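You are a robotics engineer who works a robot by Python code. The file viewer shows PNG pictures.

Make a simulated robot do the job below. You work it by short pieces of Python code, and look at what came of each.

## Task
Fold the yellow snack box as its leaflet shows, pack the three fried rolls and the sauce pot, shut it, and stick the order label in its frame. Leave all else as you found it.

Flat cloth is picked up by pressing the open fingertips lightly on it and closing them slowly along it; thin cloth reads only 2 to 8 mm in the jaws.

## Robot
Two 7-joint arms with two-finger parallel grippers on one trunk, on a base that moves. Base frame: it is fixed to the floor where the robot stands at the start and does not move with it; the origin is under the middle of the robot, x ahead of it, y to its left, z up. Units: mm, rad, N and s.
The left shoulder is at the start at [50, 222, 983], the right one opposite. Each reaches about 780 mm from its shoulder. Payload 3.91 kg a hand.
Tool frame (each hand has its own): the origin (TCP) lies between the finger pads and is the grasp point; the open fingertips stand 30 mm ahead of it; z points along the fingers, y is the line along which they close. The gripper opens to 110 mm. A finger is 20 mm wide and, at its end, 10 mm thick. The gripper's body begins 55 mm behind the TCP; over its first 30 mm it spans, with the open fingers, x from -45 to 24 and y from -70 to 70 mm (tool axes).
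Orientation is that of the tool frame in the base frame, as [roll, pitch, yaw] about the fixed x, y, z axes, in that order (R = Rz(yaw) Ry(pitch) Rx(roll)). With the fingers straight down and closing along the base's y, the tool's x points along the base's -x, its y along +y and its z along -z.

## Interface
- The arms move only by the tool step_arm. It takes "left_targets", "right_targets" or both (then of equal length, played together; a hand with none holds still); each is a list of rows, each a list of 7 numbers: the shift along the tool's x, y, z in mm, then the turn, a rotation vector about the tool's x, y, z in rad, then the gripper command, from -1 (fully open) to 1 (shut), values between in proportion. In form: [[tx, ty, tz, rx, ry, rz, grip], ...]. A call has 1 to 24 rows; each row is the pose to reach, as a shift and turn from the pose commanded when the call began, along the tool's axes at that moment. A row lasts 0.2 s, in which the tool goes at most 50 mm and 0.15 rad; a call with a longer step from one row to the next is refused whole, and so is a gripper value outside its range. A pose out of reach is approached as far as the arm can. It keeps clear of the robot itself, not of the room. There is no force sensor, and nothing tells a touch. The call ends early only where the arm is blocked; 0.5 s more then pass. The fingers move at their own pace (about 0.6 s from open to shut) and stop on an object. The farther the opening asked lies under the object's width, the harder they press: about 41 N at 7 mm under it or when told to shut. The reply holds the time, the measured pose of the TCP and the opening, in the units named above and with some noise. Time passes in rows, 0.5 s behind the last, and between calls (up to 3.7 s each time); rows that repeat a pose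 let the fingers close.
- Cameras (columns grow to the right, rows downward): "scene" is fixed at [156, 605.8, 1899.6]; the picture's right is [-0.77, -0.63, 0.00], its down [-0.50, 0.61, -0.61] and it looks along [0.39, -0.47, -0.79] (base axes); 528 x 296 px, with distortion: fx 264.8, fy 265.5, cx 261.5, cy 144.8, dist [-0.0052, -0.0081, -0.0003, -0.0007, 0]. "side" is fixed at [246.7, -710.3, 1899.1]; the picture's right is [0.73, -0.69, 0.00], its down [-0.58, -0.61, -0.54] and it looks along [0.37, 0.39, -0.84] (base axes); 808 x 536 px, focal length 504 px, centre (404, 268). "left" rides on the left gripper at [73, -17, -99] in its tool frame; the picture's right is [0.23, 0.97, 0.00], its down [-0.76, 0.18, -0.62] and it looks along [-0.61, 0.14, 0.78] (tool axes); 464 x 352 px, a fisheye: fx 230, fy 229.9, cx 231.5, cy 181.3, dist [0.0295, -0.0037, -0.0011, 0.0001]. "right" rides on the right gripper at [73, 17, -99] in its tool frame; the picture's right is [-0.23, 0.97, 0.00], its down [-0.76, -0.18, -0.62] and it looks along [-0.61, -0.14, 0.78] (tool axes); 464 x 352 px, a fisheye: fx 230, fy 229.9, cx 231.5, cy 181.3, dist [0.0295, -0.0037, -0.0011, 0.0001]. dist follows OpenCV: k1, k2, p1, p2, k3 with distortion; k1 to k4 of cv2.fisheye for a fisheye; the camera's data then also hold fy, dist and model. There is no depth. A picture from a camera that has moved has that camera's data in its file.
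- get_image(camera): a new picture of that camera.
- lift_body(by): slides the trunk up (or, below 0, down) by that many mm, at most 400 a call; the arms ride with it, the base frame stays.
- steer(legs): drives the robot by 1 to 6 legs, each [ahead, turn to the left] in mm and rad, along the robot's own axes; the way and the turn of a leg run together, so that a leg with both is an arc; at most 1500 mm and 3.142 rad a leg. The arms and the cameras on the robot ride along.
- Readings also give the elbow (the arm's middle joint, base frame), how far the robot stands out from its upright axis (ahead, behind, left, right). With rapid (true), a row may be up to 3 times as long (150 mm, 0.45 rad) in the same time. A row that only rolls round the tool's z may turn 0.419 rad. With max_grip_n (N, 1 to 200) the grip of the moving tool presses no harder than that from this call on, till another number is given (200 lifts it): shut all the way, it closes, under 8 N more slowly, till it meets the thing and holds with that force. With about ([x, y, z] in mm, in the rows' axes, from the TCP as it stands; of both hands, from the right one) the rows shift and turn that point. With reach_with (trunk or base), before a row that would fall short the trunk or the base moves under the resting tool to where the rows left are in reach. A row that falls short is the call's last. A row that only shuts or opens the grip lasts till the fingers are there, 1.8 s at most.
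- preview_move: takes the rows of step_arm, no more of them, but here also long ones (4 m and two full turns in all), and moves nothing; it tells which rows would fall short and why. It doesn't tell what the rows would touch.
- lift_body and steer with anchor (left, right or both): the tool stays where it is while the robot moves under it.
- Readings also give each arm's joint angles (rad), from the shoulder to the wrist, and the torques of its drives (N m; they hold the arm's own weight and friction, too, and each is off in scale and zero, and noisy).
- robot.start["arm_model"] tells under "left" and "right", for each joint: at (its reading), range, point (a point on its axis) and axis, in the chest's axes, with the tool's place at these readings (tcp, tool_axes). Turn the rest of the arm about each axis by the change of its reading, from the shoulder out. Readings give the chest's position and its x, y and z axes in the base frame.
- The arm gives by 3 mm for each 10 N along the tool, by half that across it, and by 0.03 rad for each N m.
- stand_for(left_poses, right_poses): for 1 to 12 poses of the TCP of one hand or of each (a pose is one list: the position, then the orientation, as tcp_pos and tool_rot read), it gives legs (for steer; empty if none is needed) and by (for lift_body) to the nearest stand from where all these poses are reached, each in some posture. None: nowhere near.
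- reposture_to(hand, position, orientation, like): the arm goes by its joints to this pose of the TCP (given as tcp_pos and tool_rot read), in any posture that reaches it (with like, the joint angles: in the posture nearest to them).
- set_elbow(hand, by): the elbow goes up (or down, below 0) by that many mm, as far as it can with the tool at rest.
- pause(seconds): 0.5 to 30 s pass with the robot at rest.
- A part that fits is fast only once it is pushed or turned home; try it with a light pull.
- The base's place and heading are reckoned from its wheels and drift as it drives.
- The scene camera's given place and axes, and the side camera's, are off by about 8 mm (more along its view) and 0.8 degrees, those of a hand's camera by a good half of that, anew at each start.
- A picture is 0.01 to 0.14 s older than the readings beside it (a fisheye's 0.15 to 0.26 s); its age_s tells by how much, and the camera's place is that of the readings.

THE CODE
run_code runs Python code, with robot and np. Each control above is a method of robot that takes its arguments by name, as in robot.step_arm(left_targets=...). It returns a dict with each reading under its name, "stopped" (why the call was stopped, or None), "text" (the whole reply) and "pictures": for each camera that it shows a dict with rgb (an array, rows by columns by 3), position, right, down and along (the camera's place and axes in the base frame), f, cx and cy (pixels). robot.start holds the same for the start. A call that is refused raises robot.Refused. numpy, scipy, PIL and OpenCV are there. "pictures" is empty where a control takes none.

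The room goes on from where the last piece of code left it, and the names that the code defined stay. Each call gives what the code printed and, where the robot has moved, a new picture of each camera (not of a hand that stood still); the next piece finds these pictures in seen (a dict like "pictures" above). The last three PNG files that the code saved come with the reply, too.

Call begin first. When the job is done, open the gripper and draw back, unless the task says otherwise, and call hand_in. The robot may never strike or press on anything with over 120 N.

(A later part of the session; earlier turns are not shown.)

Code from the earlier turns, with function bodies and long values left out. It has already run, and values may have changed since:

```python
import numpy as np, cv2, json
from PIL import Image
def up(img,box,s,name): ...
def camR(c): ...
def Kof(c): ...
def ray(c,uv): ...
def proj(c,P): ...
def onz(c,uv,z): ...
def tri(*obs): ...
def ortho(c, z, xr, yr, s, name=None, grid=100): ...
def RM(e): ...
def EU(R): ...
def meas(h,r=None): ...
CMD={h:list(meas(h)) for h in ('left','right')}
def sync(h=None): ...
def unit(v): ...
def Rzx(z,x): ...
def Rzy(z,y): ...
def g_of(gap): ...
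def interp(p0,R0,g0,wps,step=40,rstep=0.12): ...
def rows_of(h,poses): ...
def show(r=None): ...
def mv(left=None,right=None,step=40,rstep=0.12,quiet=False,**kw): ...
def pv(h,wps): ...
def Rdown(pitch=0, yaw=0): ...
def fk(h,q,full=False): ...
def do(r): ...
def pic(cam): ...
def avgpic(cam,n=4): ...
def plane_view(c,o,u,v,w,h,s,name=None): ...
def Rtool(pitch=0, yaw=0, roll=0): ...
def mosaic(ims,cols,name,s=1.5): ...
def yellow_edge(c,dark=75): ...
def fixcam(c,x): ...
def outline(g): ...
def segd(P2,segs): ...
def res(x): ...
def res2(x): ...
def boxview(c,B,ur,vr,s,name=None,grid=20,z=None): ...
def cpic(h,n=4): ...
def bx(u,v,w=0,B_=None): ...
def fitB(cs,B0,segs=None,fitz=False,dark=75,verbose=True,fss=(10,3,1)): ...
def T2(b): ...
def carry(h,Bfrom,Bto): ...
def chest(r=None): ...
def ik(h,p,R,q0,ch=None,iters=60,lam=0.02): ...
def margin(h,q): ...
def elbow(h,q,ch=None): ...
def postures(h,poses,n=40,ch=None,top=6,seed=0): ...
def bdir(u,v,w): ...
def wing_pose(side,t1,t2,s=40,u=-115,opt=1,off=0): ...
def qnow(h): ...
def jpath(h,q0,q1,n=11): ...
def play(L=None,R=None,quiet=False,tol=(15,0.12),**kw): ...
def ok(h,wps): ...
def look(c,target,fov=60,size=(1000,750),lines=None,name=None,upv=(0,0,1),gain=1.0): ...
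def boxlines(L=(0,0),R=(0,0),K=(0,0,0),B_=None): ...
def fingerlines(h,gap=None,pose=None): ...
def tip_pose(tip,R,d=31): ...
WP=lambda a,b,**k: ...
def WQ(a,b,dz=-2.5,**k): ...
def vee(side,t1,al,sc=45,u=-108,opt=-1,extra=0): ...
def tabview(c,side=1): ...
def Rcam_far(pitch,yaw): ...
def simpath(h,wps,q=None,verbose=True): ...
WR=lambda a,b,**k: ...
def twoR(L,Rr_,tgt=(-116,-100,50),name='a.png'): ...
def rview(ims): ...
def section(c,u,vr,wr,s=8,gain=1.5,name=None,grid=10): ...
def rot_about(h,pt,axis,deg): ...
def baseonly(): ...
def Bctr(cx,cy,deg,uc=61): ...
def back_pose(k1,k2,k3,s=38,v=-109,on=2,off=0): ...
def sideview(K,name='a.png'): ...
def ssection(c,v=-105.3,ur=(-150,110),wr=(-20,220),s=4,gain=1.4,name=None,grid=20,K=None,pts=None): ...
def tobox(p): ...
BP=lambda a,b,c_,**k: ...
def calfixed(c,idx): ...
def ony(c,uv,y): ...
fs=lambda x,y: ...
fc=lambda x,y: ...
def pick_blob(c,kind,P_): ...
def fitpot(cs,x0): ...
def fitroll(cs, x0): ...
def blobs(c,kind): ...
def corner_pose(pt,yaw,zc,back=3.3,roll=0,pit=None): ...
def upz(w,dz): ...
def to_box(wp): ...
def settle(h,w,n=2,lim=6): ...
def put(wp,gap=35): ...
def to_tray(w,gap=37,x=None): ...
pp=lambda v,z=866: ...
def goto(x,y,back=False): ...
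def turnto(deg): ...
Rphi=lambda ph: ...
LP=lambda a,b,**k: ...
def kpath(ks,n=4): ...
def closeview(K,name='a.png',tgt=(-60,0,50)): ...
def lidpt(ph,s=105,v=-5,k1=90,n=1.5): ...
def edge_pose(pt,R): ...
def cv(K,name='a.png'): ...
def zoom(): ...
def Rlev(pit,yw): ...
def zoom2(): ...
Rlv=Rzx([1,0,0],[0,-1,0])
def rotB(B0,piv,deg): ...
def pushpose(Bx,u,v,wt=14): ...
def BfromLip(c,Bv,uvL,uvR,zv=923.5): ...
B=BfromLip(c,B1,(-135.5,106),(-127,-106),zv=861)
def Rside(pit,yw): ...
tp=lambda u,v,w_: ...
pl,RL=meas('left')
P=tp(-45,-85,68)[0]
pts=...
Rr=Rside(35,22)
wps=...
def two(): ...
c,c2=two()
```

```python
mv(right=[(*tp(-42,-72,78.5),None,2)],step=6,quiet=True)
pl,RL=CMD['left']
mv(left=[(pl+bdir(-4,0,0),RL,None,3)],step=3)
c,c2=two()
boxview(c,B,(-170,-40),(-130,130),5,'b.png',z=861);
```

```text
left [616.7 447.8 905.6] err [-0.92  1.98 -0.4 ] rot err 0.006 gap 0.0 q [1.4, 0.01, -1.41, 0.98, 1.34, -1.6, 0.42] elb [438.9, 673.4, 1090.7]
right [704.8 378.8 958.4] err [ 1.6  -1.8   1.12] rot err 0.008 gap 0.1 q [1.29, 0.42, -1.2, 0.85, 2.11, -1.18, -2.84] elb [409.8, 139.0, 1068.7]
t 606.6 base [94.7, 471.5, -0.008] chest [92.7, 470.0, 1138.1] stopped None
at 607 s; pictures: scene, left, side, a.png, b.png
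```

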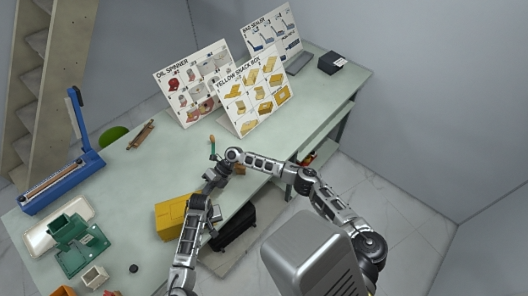

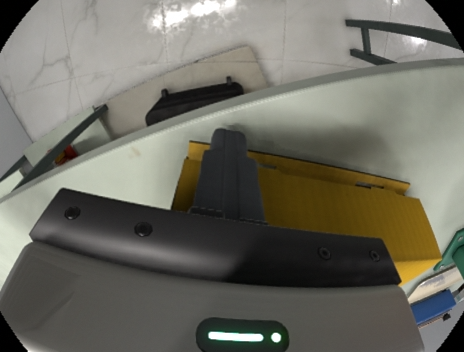

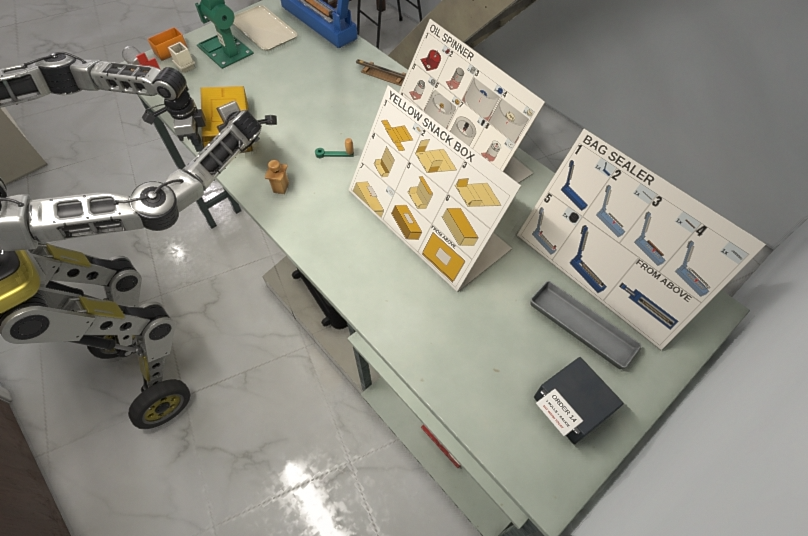

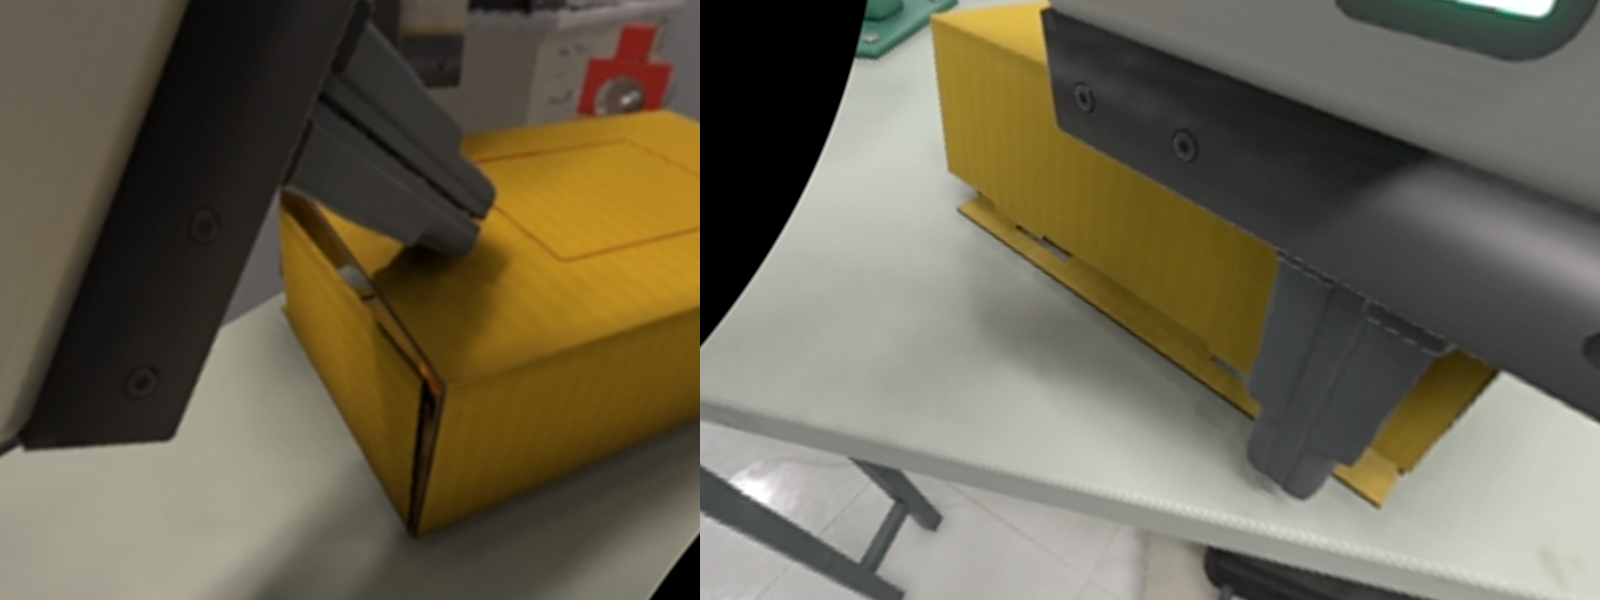

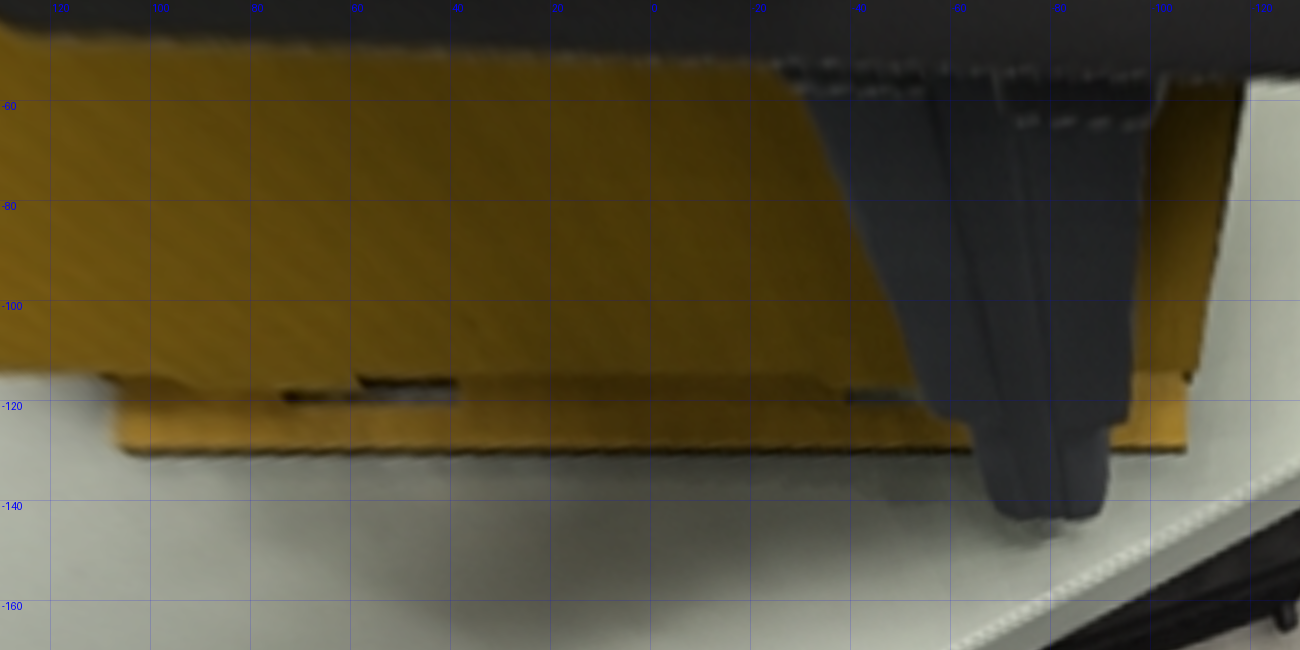

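```python
mv(right=[(*tp(-43,-72,75),None,3)],step=6)
c,c2=two()
boxview(c,B,(-170,-40),(-130,130),5,'b.png',z=861);
```

```text
left [616.5 447.7 905.5] err [-1.12  1.88 -0.5 ] rot err 0.006 gap 0.0 q [1.4, 0.01, -1.41, 0.98, 1.34, -1.6, 0.42] elb [438.9, 673.4, 1090.7]
right [704.6 380.5 955.6] err [ 2.27 -0.58  1.82] rot err 0.008 gap 0.1 q [1.28, 0.42, -1.19, 0.85, 2.11, -1.18, -2.84] elb [410.5, 139.7, 1068.3]
t 607.4 base [94.8, 471.5, -0.008] chest [92.6, 470.0, 1138.2] stopped None
at 607 s; pictures: scene, side, a.png, b.png
```

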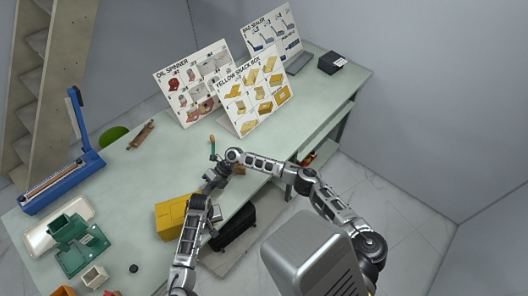

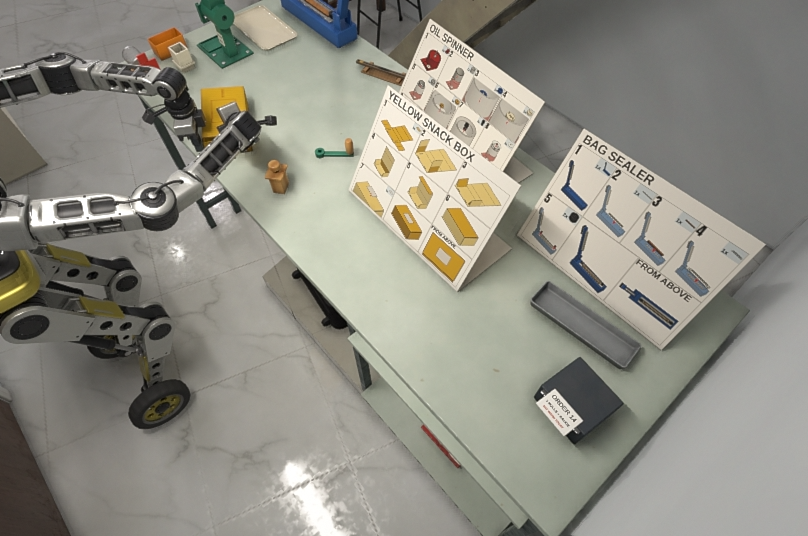

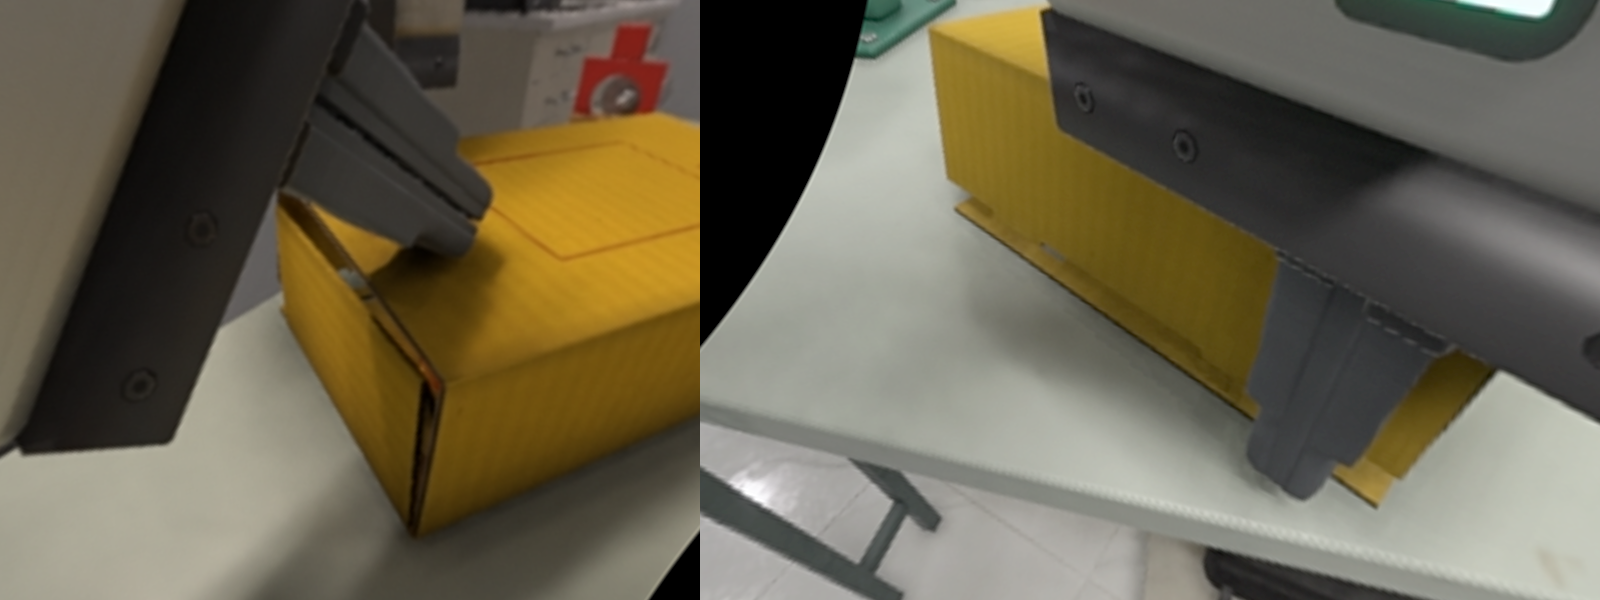

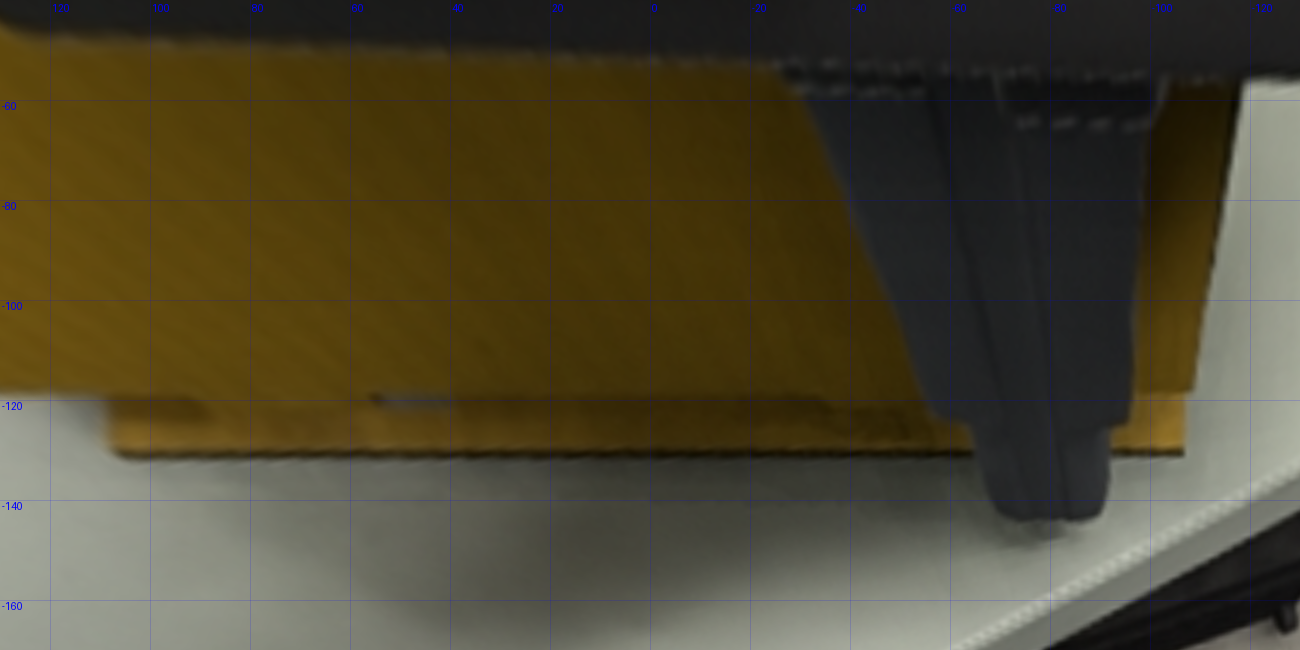

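```python
pl,RL=CMD['left']
mv(left=[(pl+bdir(-4,0,0),RL,None,3)],step=3,quiet=True)
mv(right=[(*tp(-44,-72,72),None,3)],step=6)
c,c2=two()
boxview(c,B,(-170,-40),(-130,130),5,'b.png',z=861); print(tobox(c['position']))
```

```text
left [614.7 449.2 906. ] err [0.58 1.44 0.  ] rot err 0.006 gap 0.0 q [1.39, 0.02, -1.41, 1.01, 1.34, -1.61, 0.43] elb [438.9, 675.5, 1091.6]
right [703.4 381.1 953.3] err [ 1.95 -0.47  2.52] rot err 0.008 gap 0.1 q [1.28, 0.42, -1.19, 0.85, 2.11, -1.18, -2.84] elb [409.1, 140.1, 1067.4]
t 609.3 base [94.7, 471.5, -0.008] chest [92.5, 470.0, 1138.2] stopped None
[-215.63  -89.91  145.07]
at 609 s; pictures: scene, side, a.png, b.png
```

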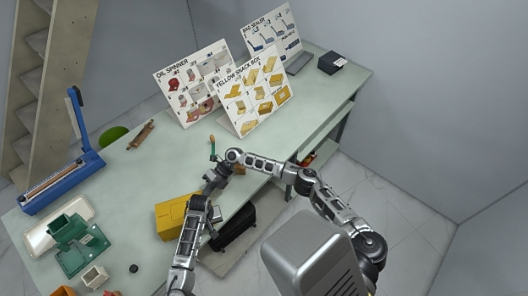

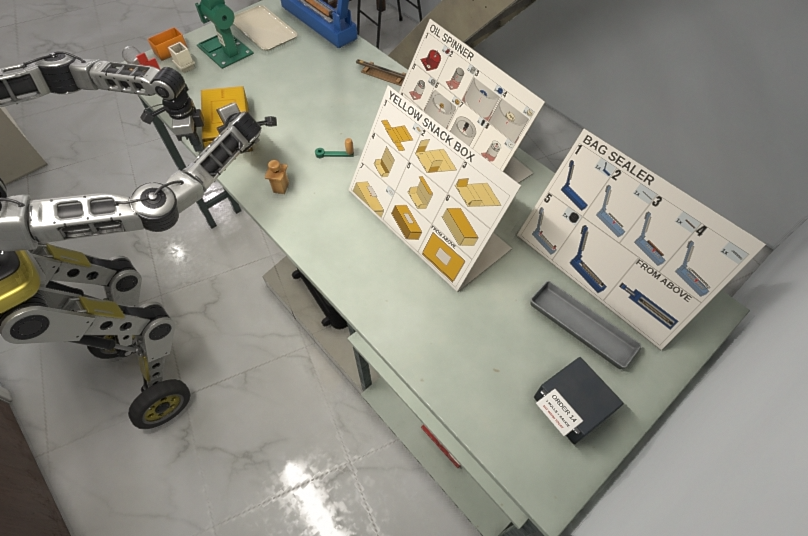

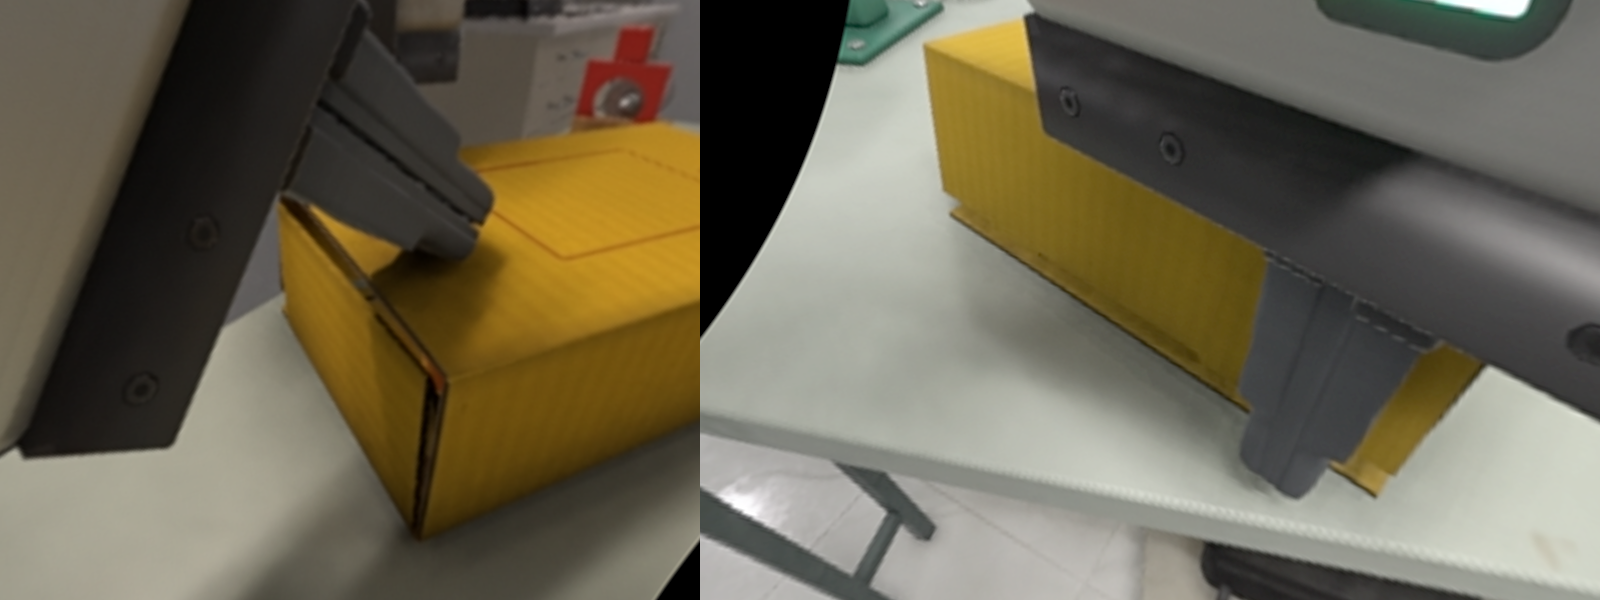

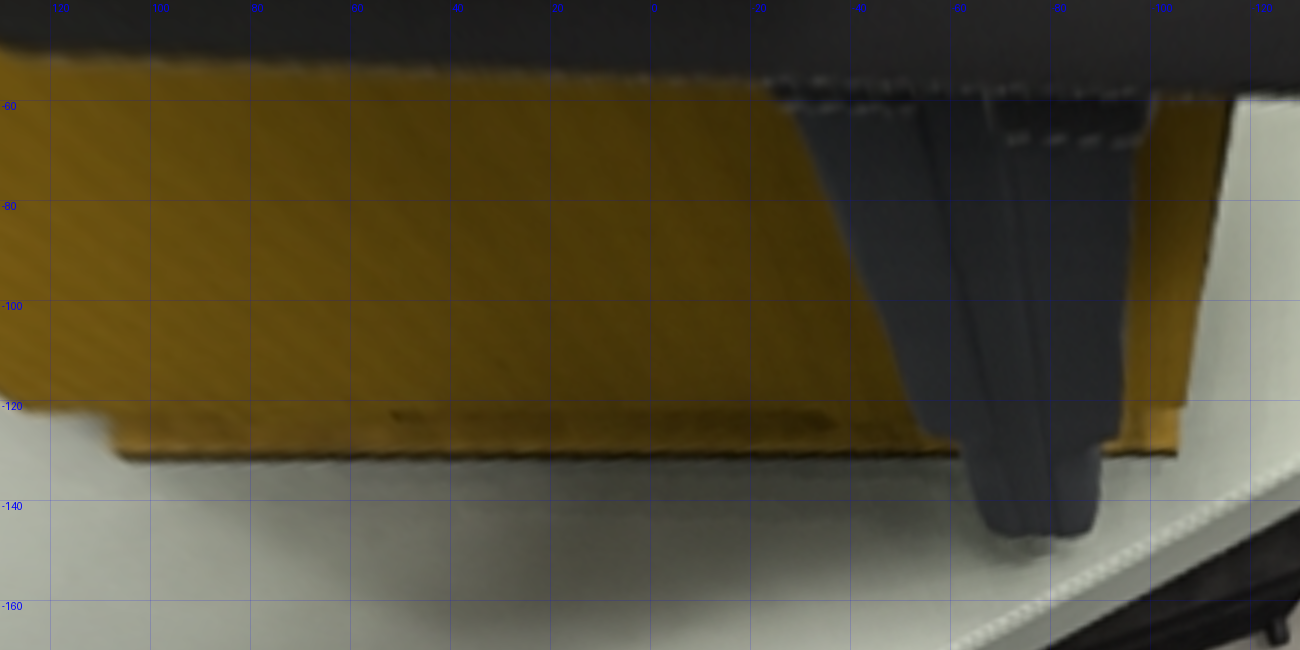

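```python
B=BfromLip(c,B,(-132,108),(-131,-105.5),zv=861); print(B[:2],np.degrees(B[2]))
Rl=Rtool(8,np.degrees(B[2]))
pl,RL=CMD['left']
wl=edge_pose(lidpt(174,s=107,v=20),Rl)
wps=[(pl+bdir(-12,0,0),RL,None,2),(pl+bdir(-15,0,85),RL,None,4),(wl[0]+bdir(-30,0,25),Rl,g_of(50),5),(wl[0]+[0,0,8],Rl,None,3)]
ok('left',wps)
mv(left=wps,step=25,max_grip_n=5)
c,c2=two()
```

```text
width 213.5023419075304
[778.43 450.26] -28.75472635495652
left [702.8 516.5 974.4] err [ 0.81  1.49 -0.37] rot err 0.004 gap 50.3 q [1.52, 0.06, -1.32, 0.73, 1.33, -1.56, 0.16] elb [444.2, 686.7, 1128.3]
right [703.3 381.2 952.9] err [ 1.85 -0.37  2.12] rot err 0.008 gap 0.1 q [1.27, 0.42, -1.19, 0.85, 2.11, -1.18, -2.84] elb [408.9, 138.7, 1063.9]
t 612.6 base [94.7, 471.5, -0.008] chest [91.7, 468.2, 1141.8] stopped None
at 613 s; pictures: scene, left, side, a.png
```

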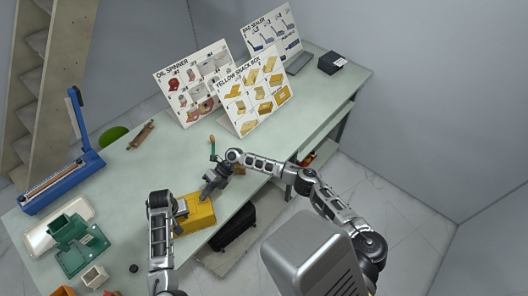

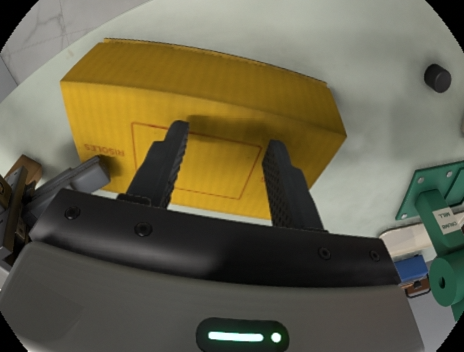

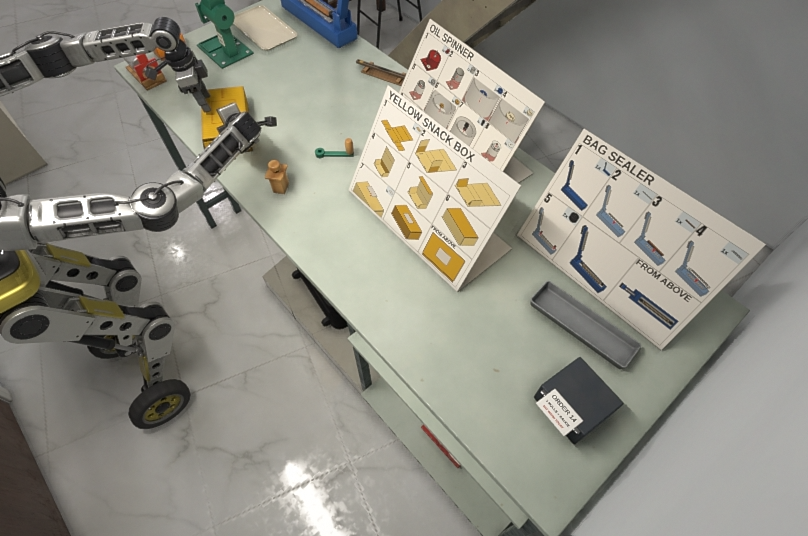

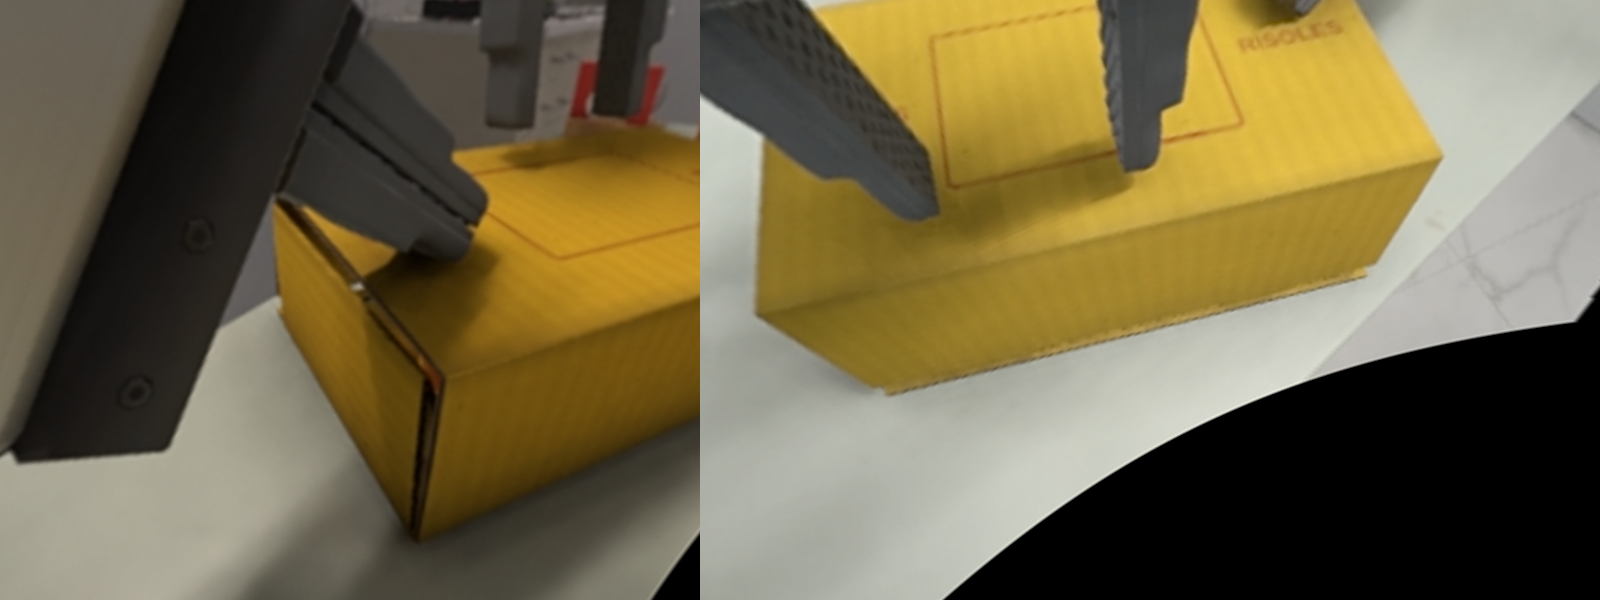

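```python
wl=edge_pose(lidpt(176,s=107,v=20),Rl); print(wl[0])
mv(left=[(wl[0],Rl,None,4)],step=4)
mv(right=[(*tp(-42,-75,82),None,2),(*tp(-30,-125,110),None,3)],step=20)
c,c2=two()
# way to the front: fingers along +u and +v, pitched down
def Rfront(pit,yw):
    a=np.radians(pit); b=np.radians(yw)
    z=bdir(np.cos(b)*np.cos(a),np.sin(b)*np.cos(a),-np.sin(a)); return Rzx(z,bdir(np.sin(b),-np.cos(b),0))
for pit,yw in [(30,50),(30,70),(20,60),(40,60)]:
    Rf=Rfront(pit,yw)
    wps=[(*tip_pose(bx(-80,-190,110),Rside(33,0)),None,4),(*tip_pose(bx(-165,-160,70),Rf),None,8),(*tip_pose(bx(-150,-85,25),Rf),None,4)]
    try: ok('right',wps); print(pit,yw,'ok')
    except Exception as e: print(pit,yw,str(e)[:160])
```

```text
[701.66 515.2  963.05]
left [702.5 516.7 962.4] err [ 0.84  1.5  -0.65] rot err 0.003 gap 50.3 q [1.5, 0.07, -1.32, 0.74, 1.32, -1.55, 0.16] elb [444.0, 689.9, 1124.2]
right [702.6 380.2 953.2] err [ 1.15 -1.37  2.42] rot err 0.008 gap 0.1 q [1.27, 0.42, -1.19, 0.85, 2.11, -1.18, -2.84] elb [408.9, 138.7, 1063.9]
t 613.7 base [94.8, 471.5, -0.008] chest [91.7, 468.2, 1141.8] stopped None
left [702.9 516.7 962.4] err [ 1.24  1.5  -0.65] rot err 0.005 gap 50.3 q [1.5, 0.07, -1.32, 0.74, 1.32, -1.55, 0.16] elb [444.0, 689.9, 1124.2]
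right [691.5 328.3 987.9] err [ 2.61 -1.6  -0.88] rot err 0.003 gap 0.2 q [1.32, 0.57, -1.2, 0.96, 2.15, -1.24, -2.81] elb [393.3, 100.0, 1083.8]
t 615.1 base [94.8, 471.5, -0.008] chest [92.2, 468.8, 1139.7] stopped None
30 50 ok
30 70 ok
20 60 ok
40 60 ok
at 615 s; pictures: scene, right, left, side, a.png
```

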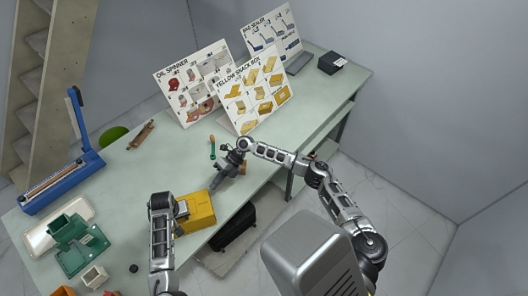

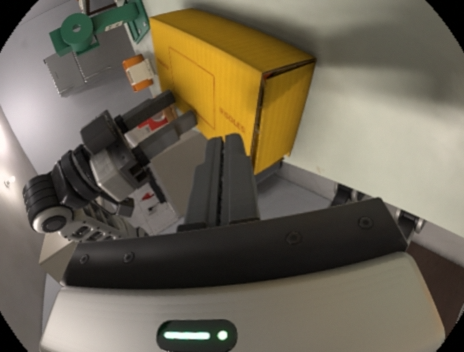

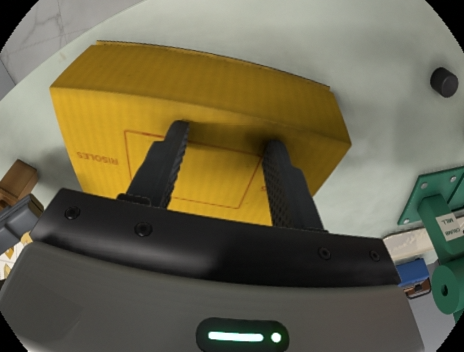

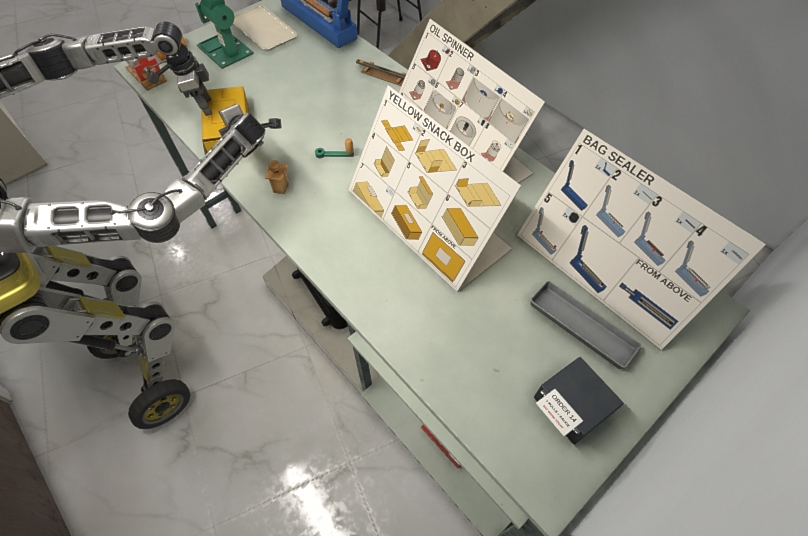

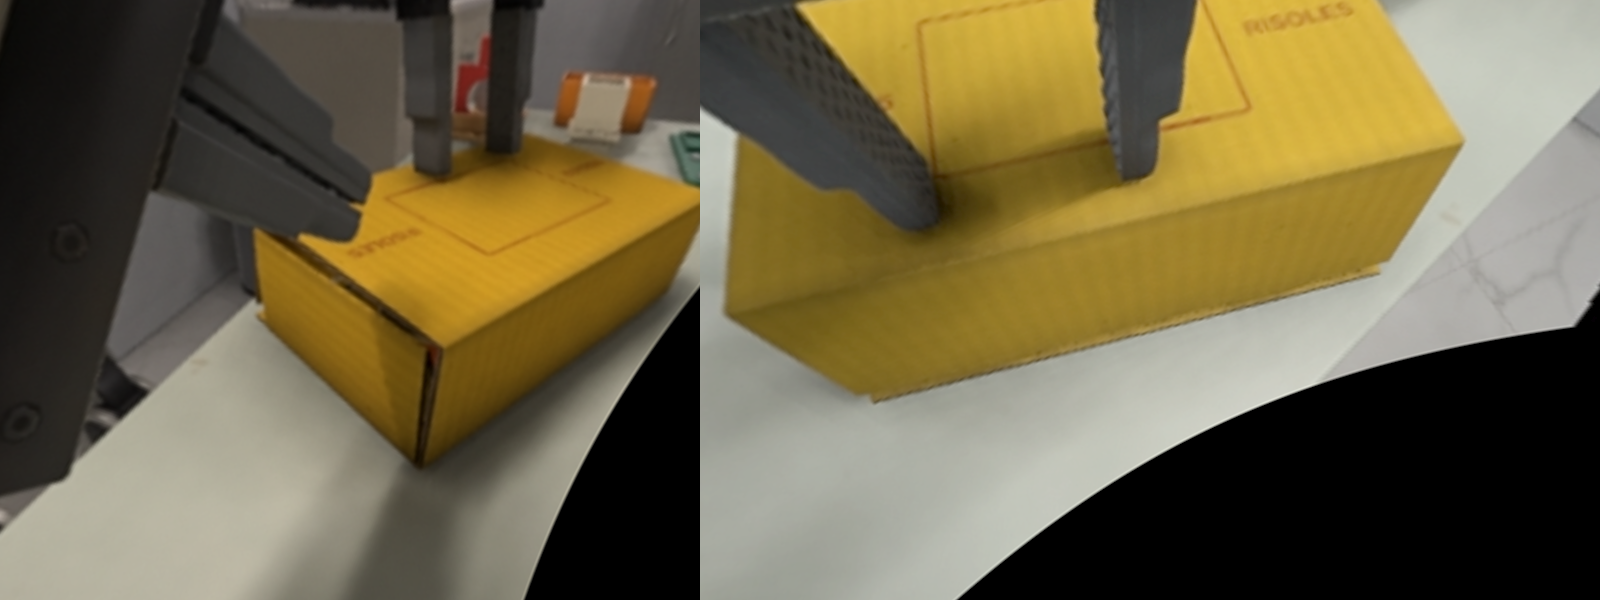

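```python
Rf=Rfront(30,45)
tf=lambda u,v,w_: tip_pose(bx(u,v,w_),Rf)
wps=[(*tip_pose(bx(-80,-190,110),Rside(33,0)),None,4),(*tf(-170,-160,70),None,8),(*tf(-165,-70,30),None,4),(*tf(-150,-35,22),None,4)]
ok('right',wps); mv(right=wps,step=25)
def two():
    c2=cpic('right'); c=cpic('left')
    Image.fromarray(np.hstack([look(c2,bx(-115,-80,30),70,size=(700,600),gain=1.3)['drawn'],look(c,bx(-120,-10,10),75,size=(900,600),gain=1.4)['drawn']])).save('a.png')
    boxview(c,B,(-170,-60),(-130,130),5,'b.png',z=861)
    return c,c2
c,c2=two(); print(tobox(c['position']),tobox(c2['position']))
```

```text
left [702.8 516.7 962.2] err [ 1.14  1.5  -0.85] rot err 0.005 gap 50.3 q [1.52, 0.08, -1.37, 0.74, 1.37, -1.53, 0.17] elb [443.0, 689.0, 1128.2]
right [606.6 483.2 897.7] err [ 2.29 -1.02 -0.8 ] rot err 0.004 gap 0.2 q [0.95, 0.36, -1.37, 1.82, 0.04, -1.21, -0.35] elb [374.8, 157.1, 975.7]
t 619.4 base [94.8, 471.5, -0.008] chest [92.3, 468.8, 1139.7] stopped None
[-183.02    6.81  190.62] [-180.22 -176.37   72.04]
at 619 s; pictures: scene, right, side, a.png, b.png
```

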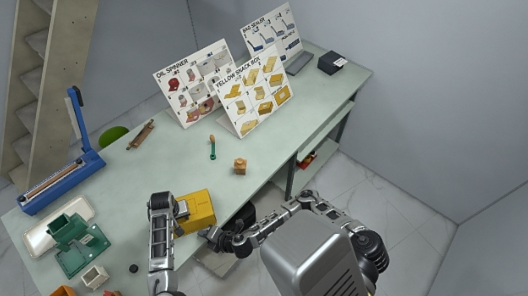

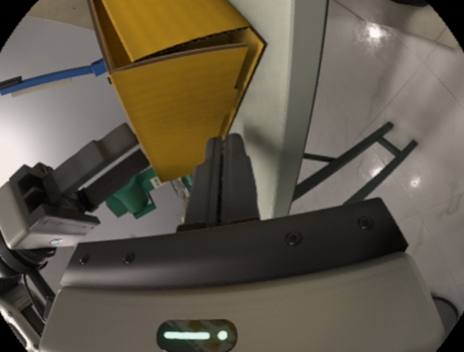

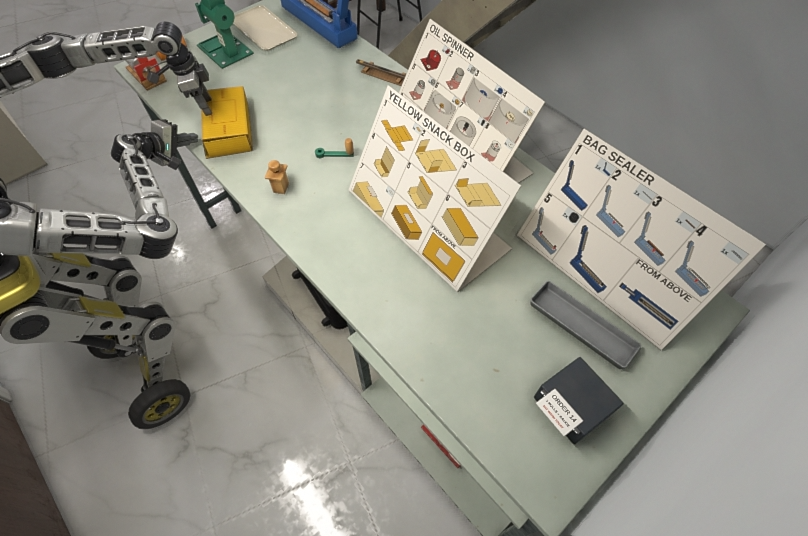

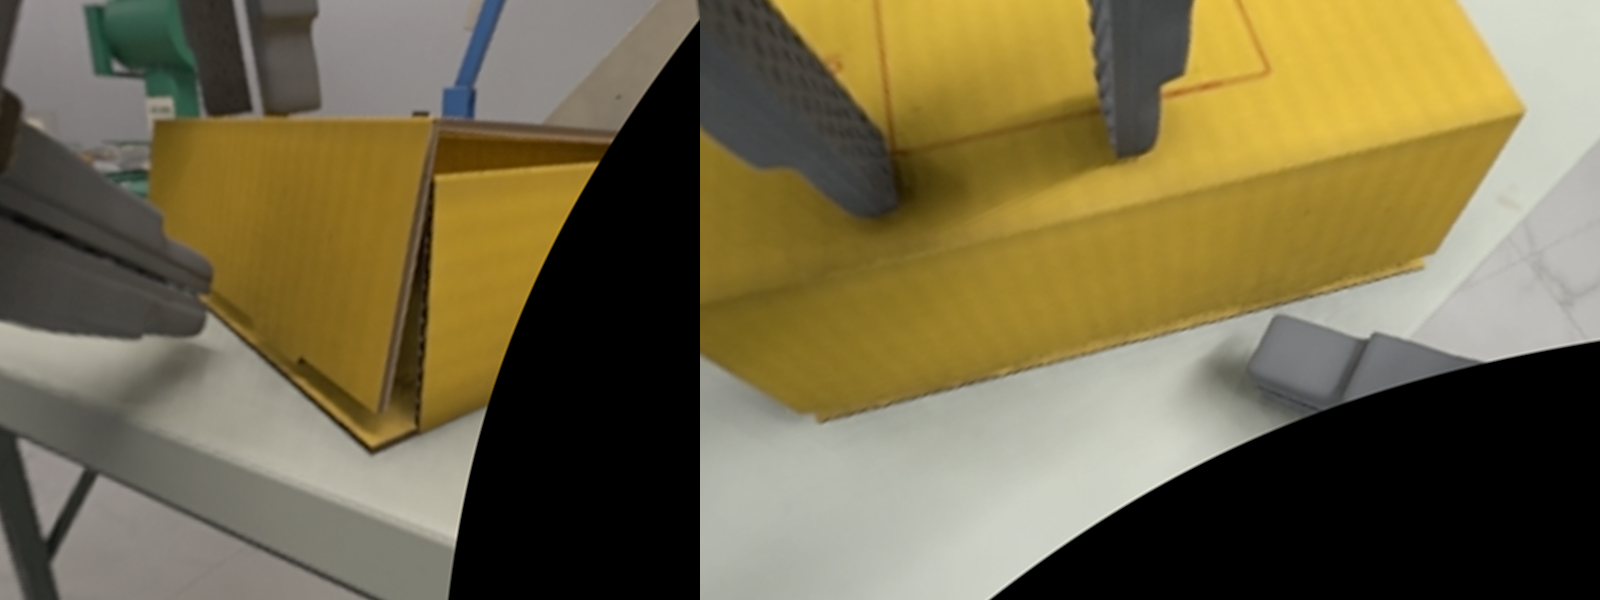

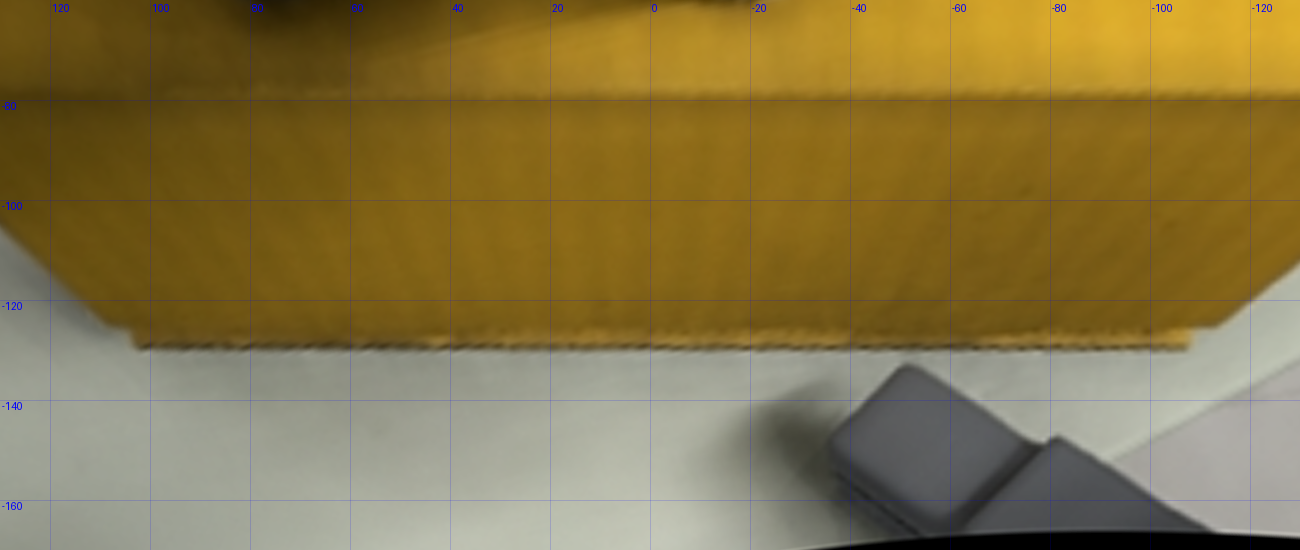

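```python
mv(right=[(*tf(-140,-35,20),None,2),(*tf(-134,-35,20),None,4)],step=6)
c,c2=two()
```

```text
left [702.8 516.8 962.2] err [ 1.14  1.6  -0.85] rot err 0.005 gap 50.3 q [1.52, 0.08, -1.37, 0.74, 1.37, -1.53, 0.17] elb [443.0, 689.0, 1128.2]
right [620.1 477.  894.1] err [ 1.76  0.48 -2.4 ] rot err 0.004 gap 0.2 q [0.95, 0.37, -1.36, 1.78, 0.05, -1.16, -0.36] elb [370.9, 155.6, 978.6]
t 620.9 base [94.7, 471.5, -0.008] chest [92.2, 468.8, 1139.7] stopped None
at 621 s; pictures: scene, right, side, a.png, b.png
```

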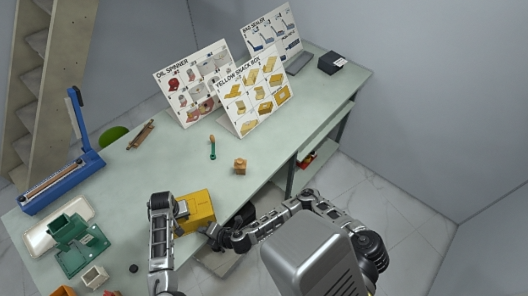

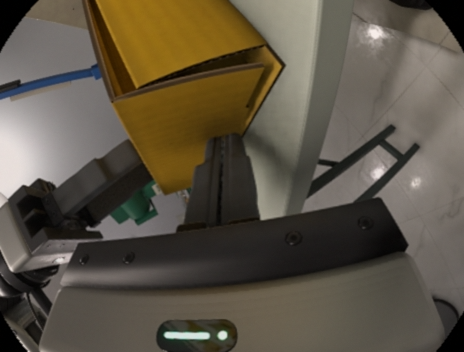

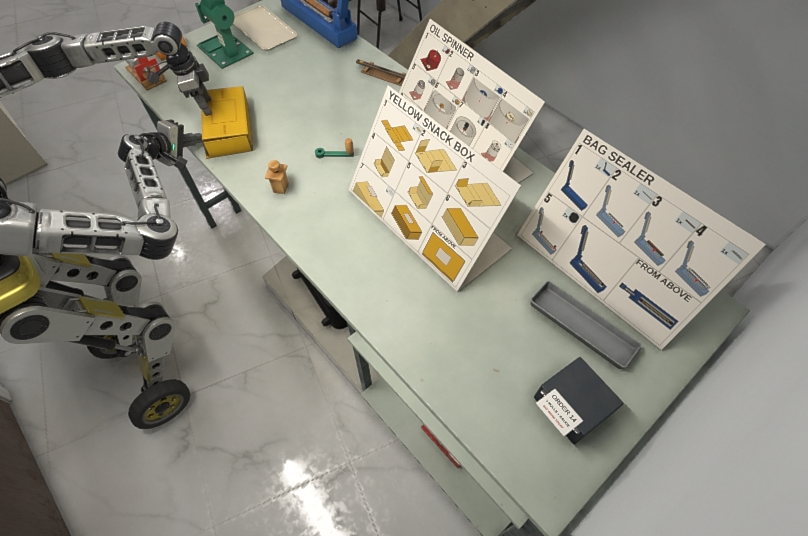

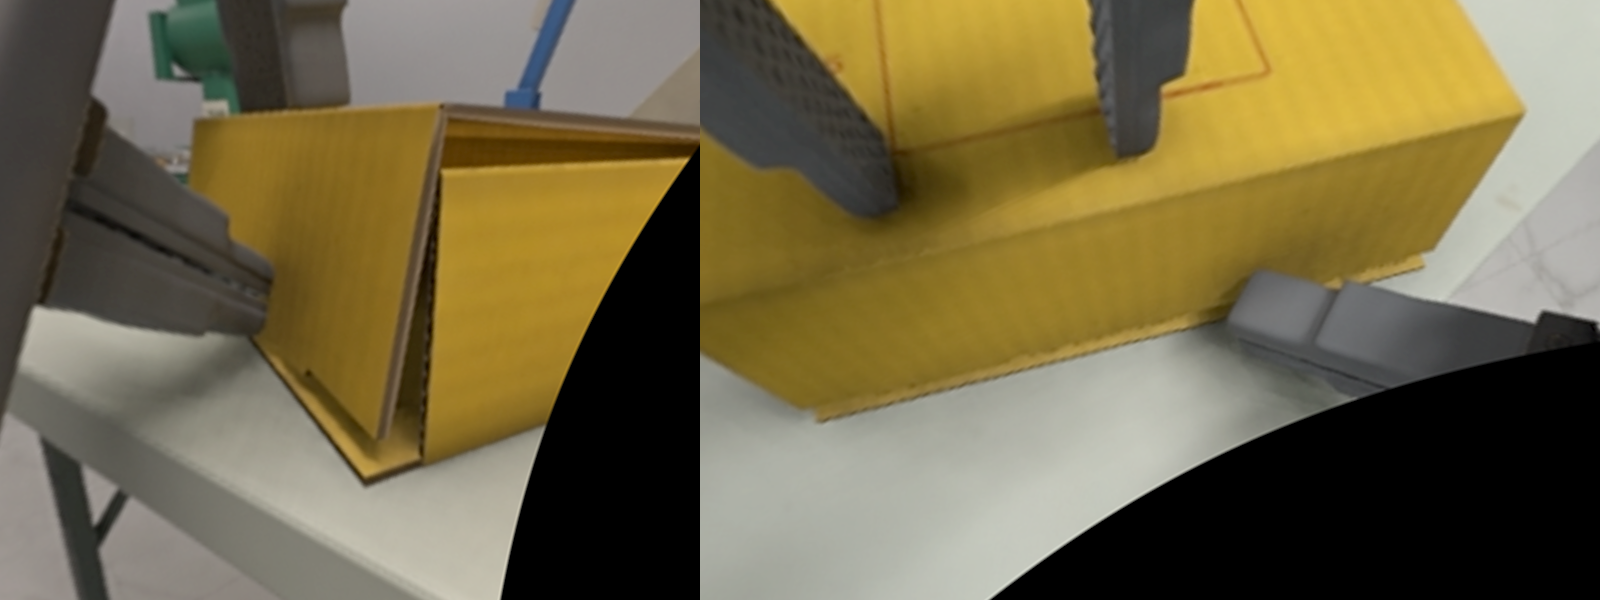

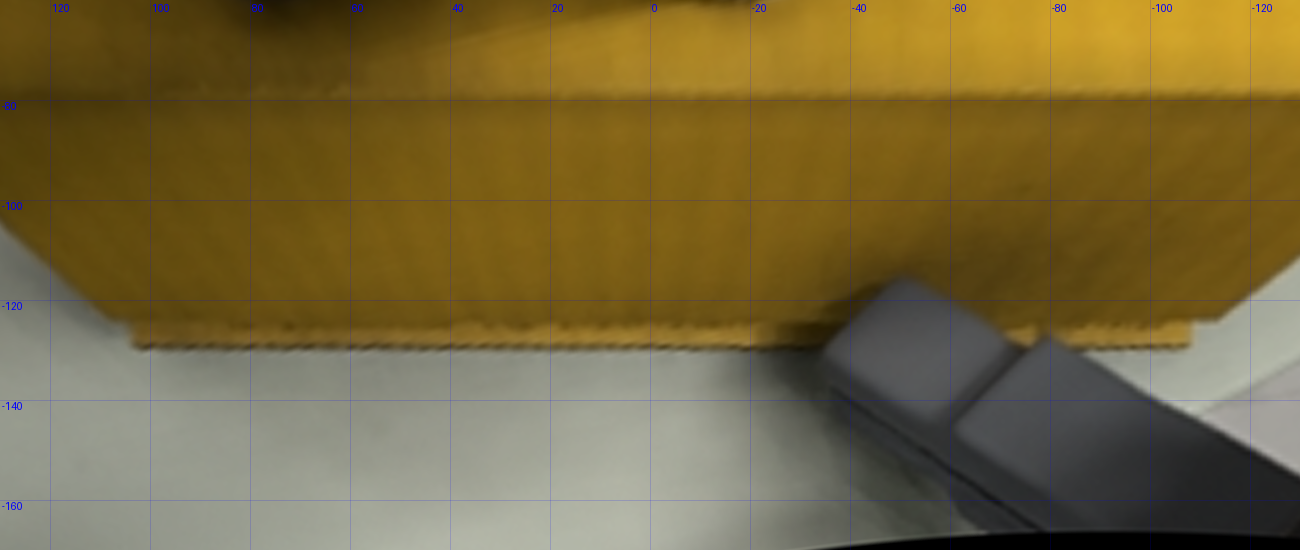

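```python
pl,RL=CMD['left']
mv(right=[(*tf(-129,-35,19),None,4)],left=[(pl+bdir(-1,0,-3),RL,None,4)],step=6)
c,c2=two()
```

```text
left [702.  516.4 960.2] err [1.22 0.72 0.15] rot err 0.005 gap 50.1 q [1.52, 0.08, -1.37, 0.75, 1.37, -1.52, 0.17] elb [443.3, 691.6, 1127.3]
right [624.1 472.4 894.5] err [ 1.38 -1.72 -1.  ] rot err 0.004 gap 0.2 q [0.96, 0.37, -1.36, 1.77, 0.06, -1.15, -0.36] elb [374.9, 157.7, 978.6]
t 622.0 base [94.8, 471.5, -0.008] chest [92.2, 468.8, 1139.7] stopped None
at 622 s; pictures: scene, right, side, a.png, b.png
```

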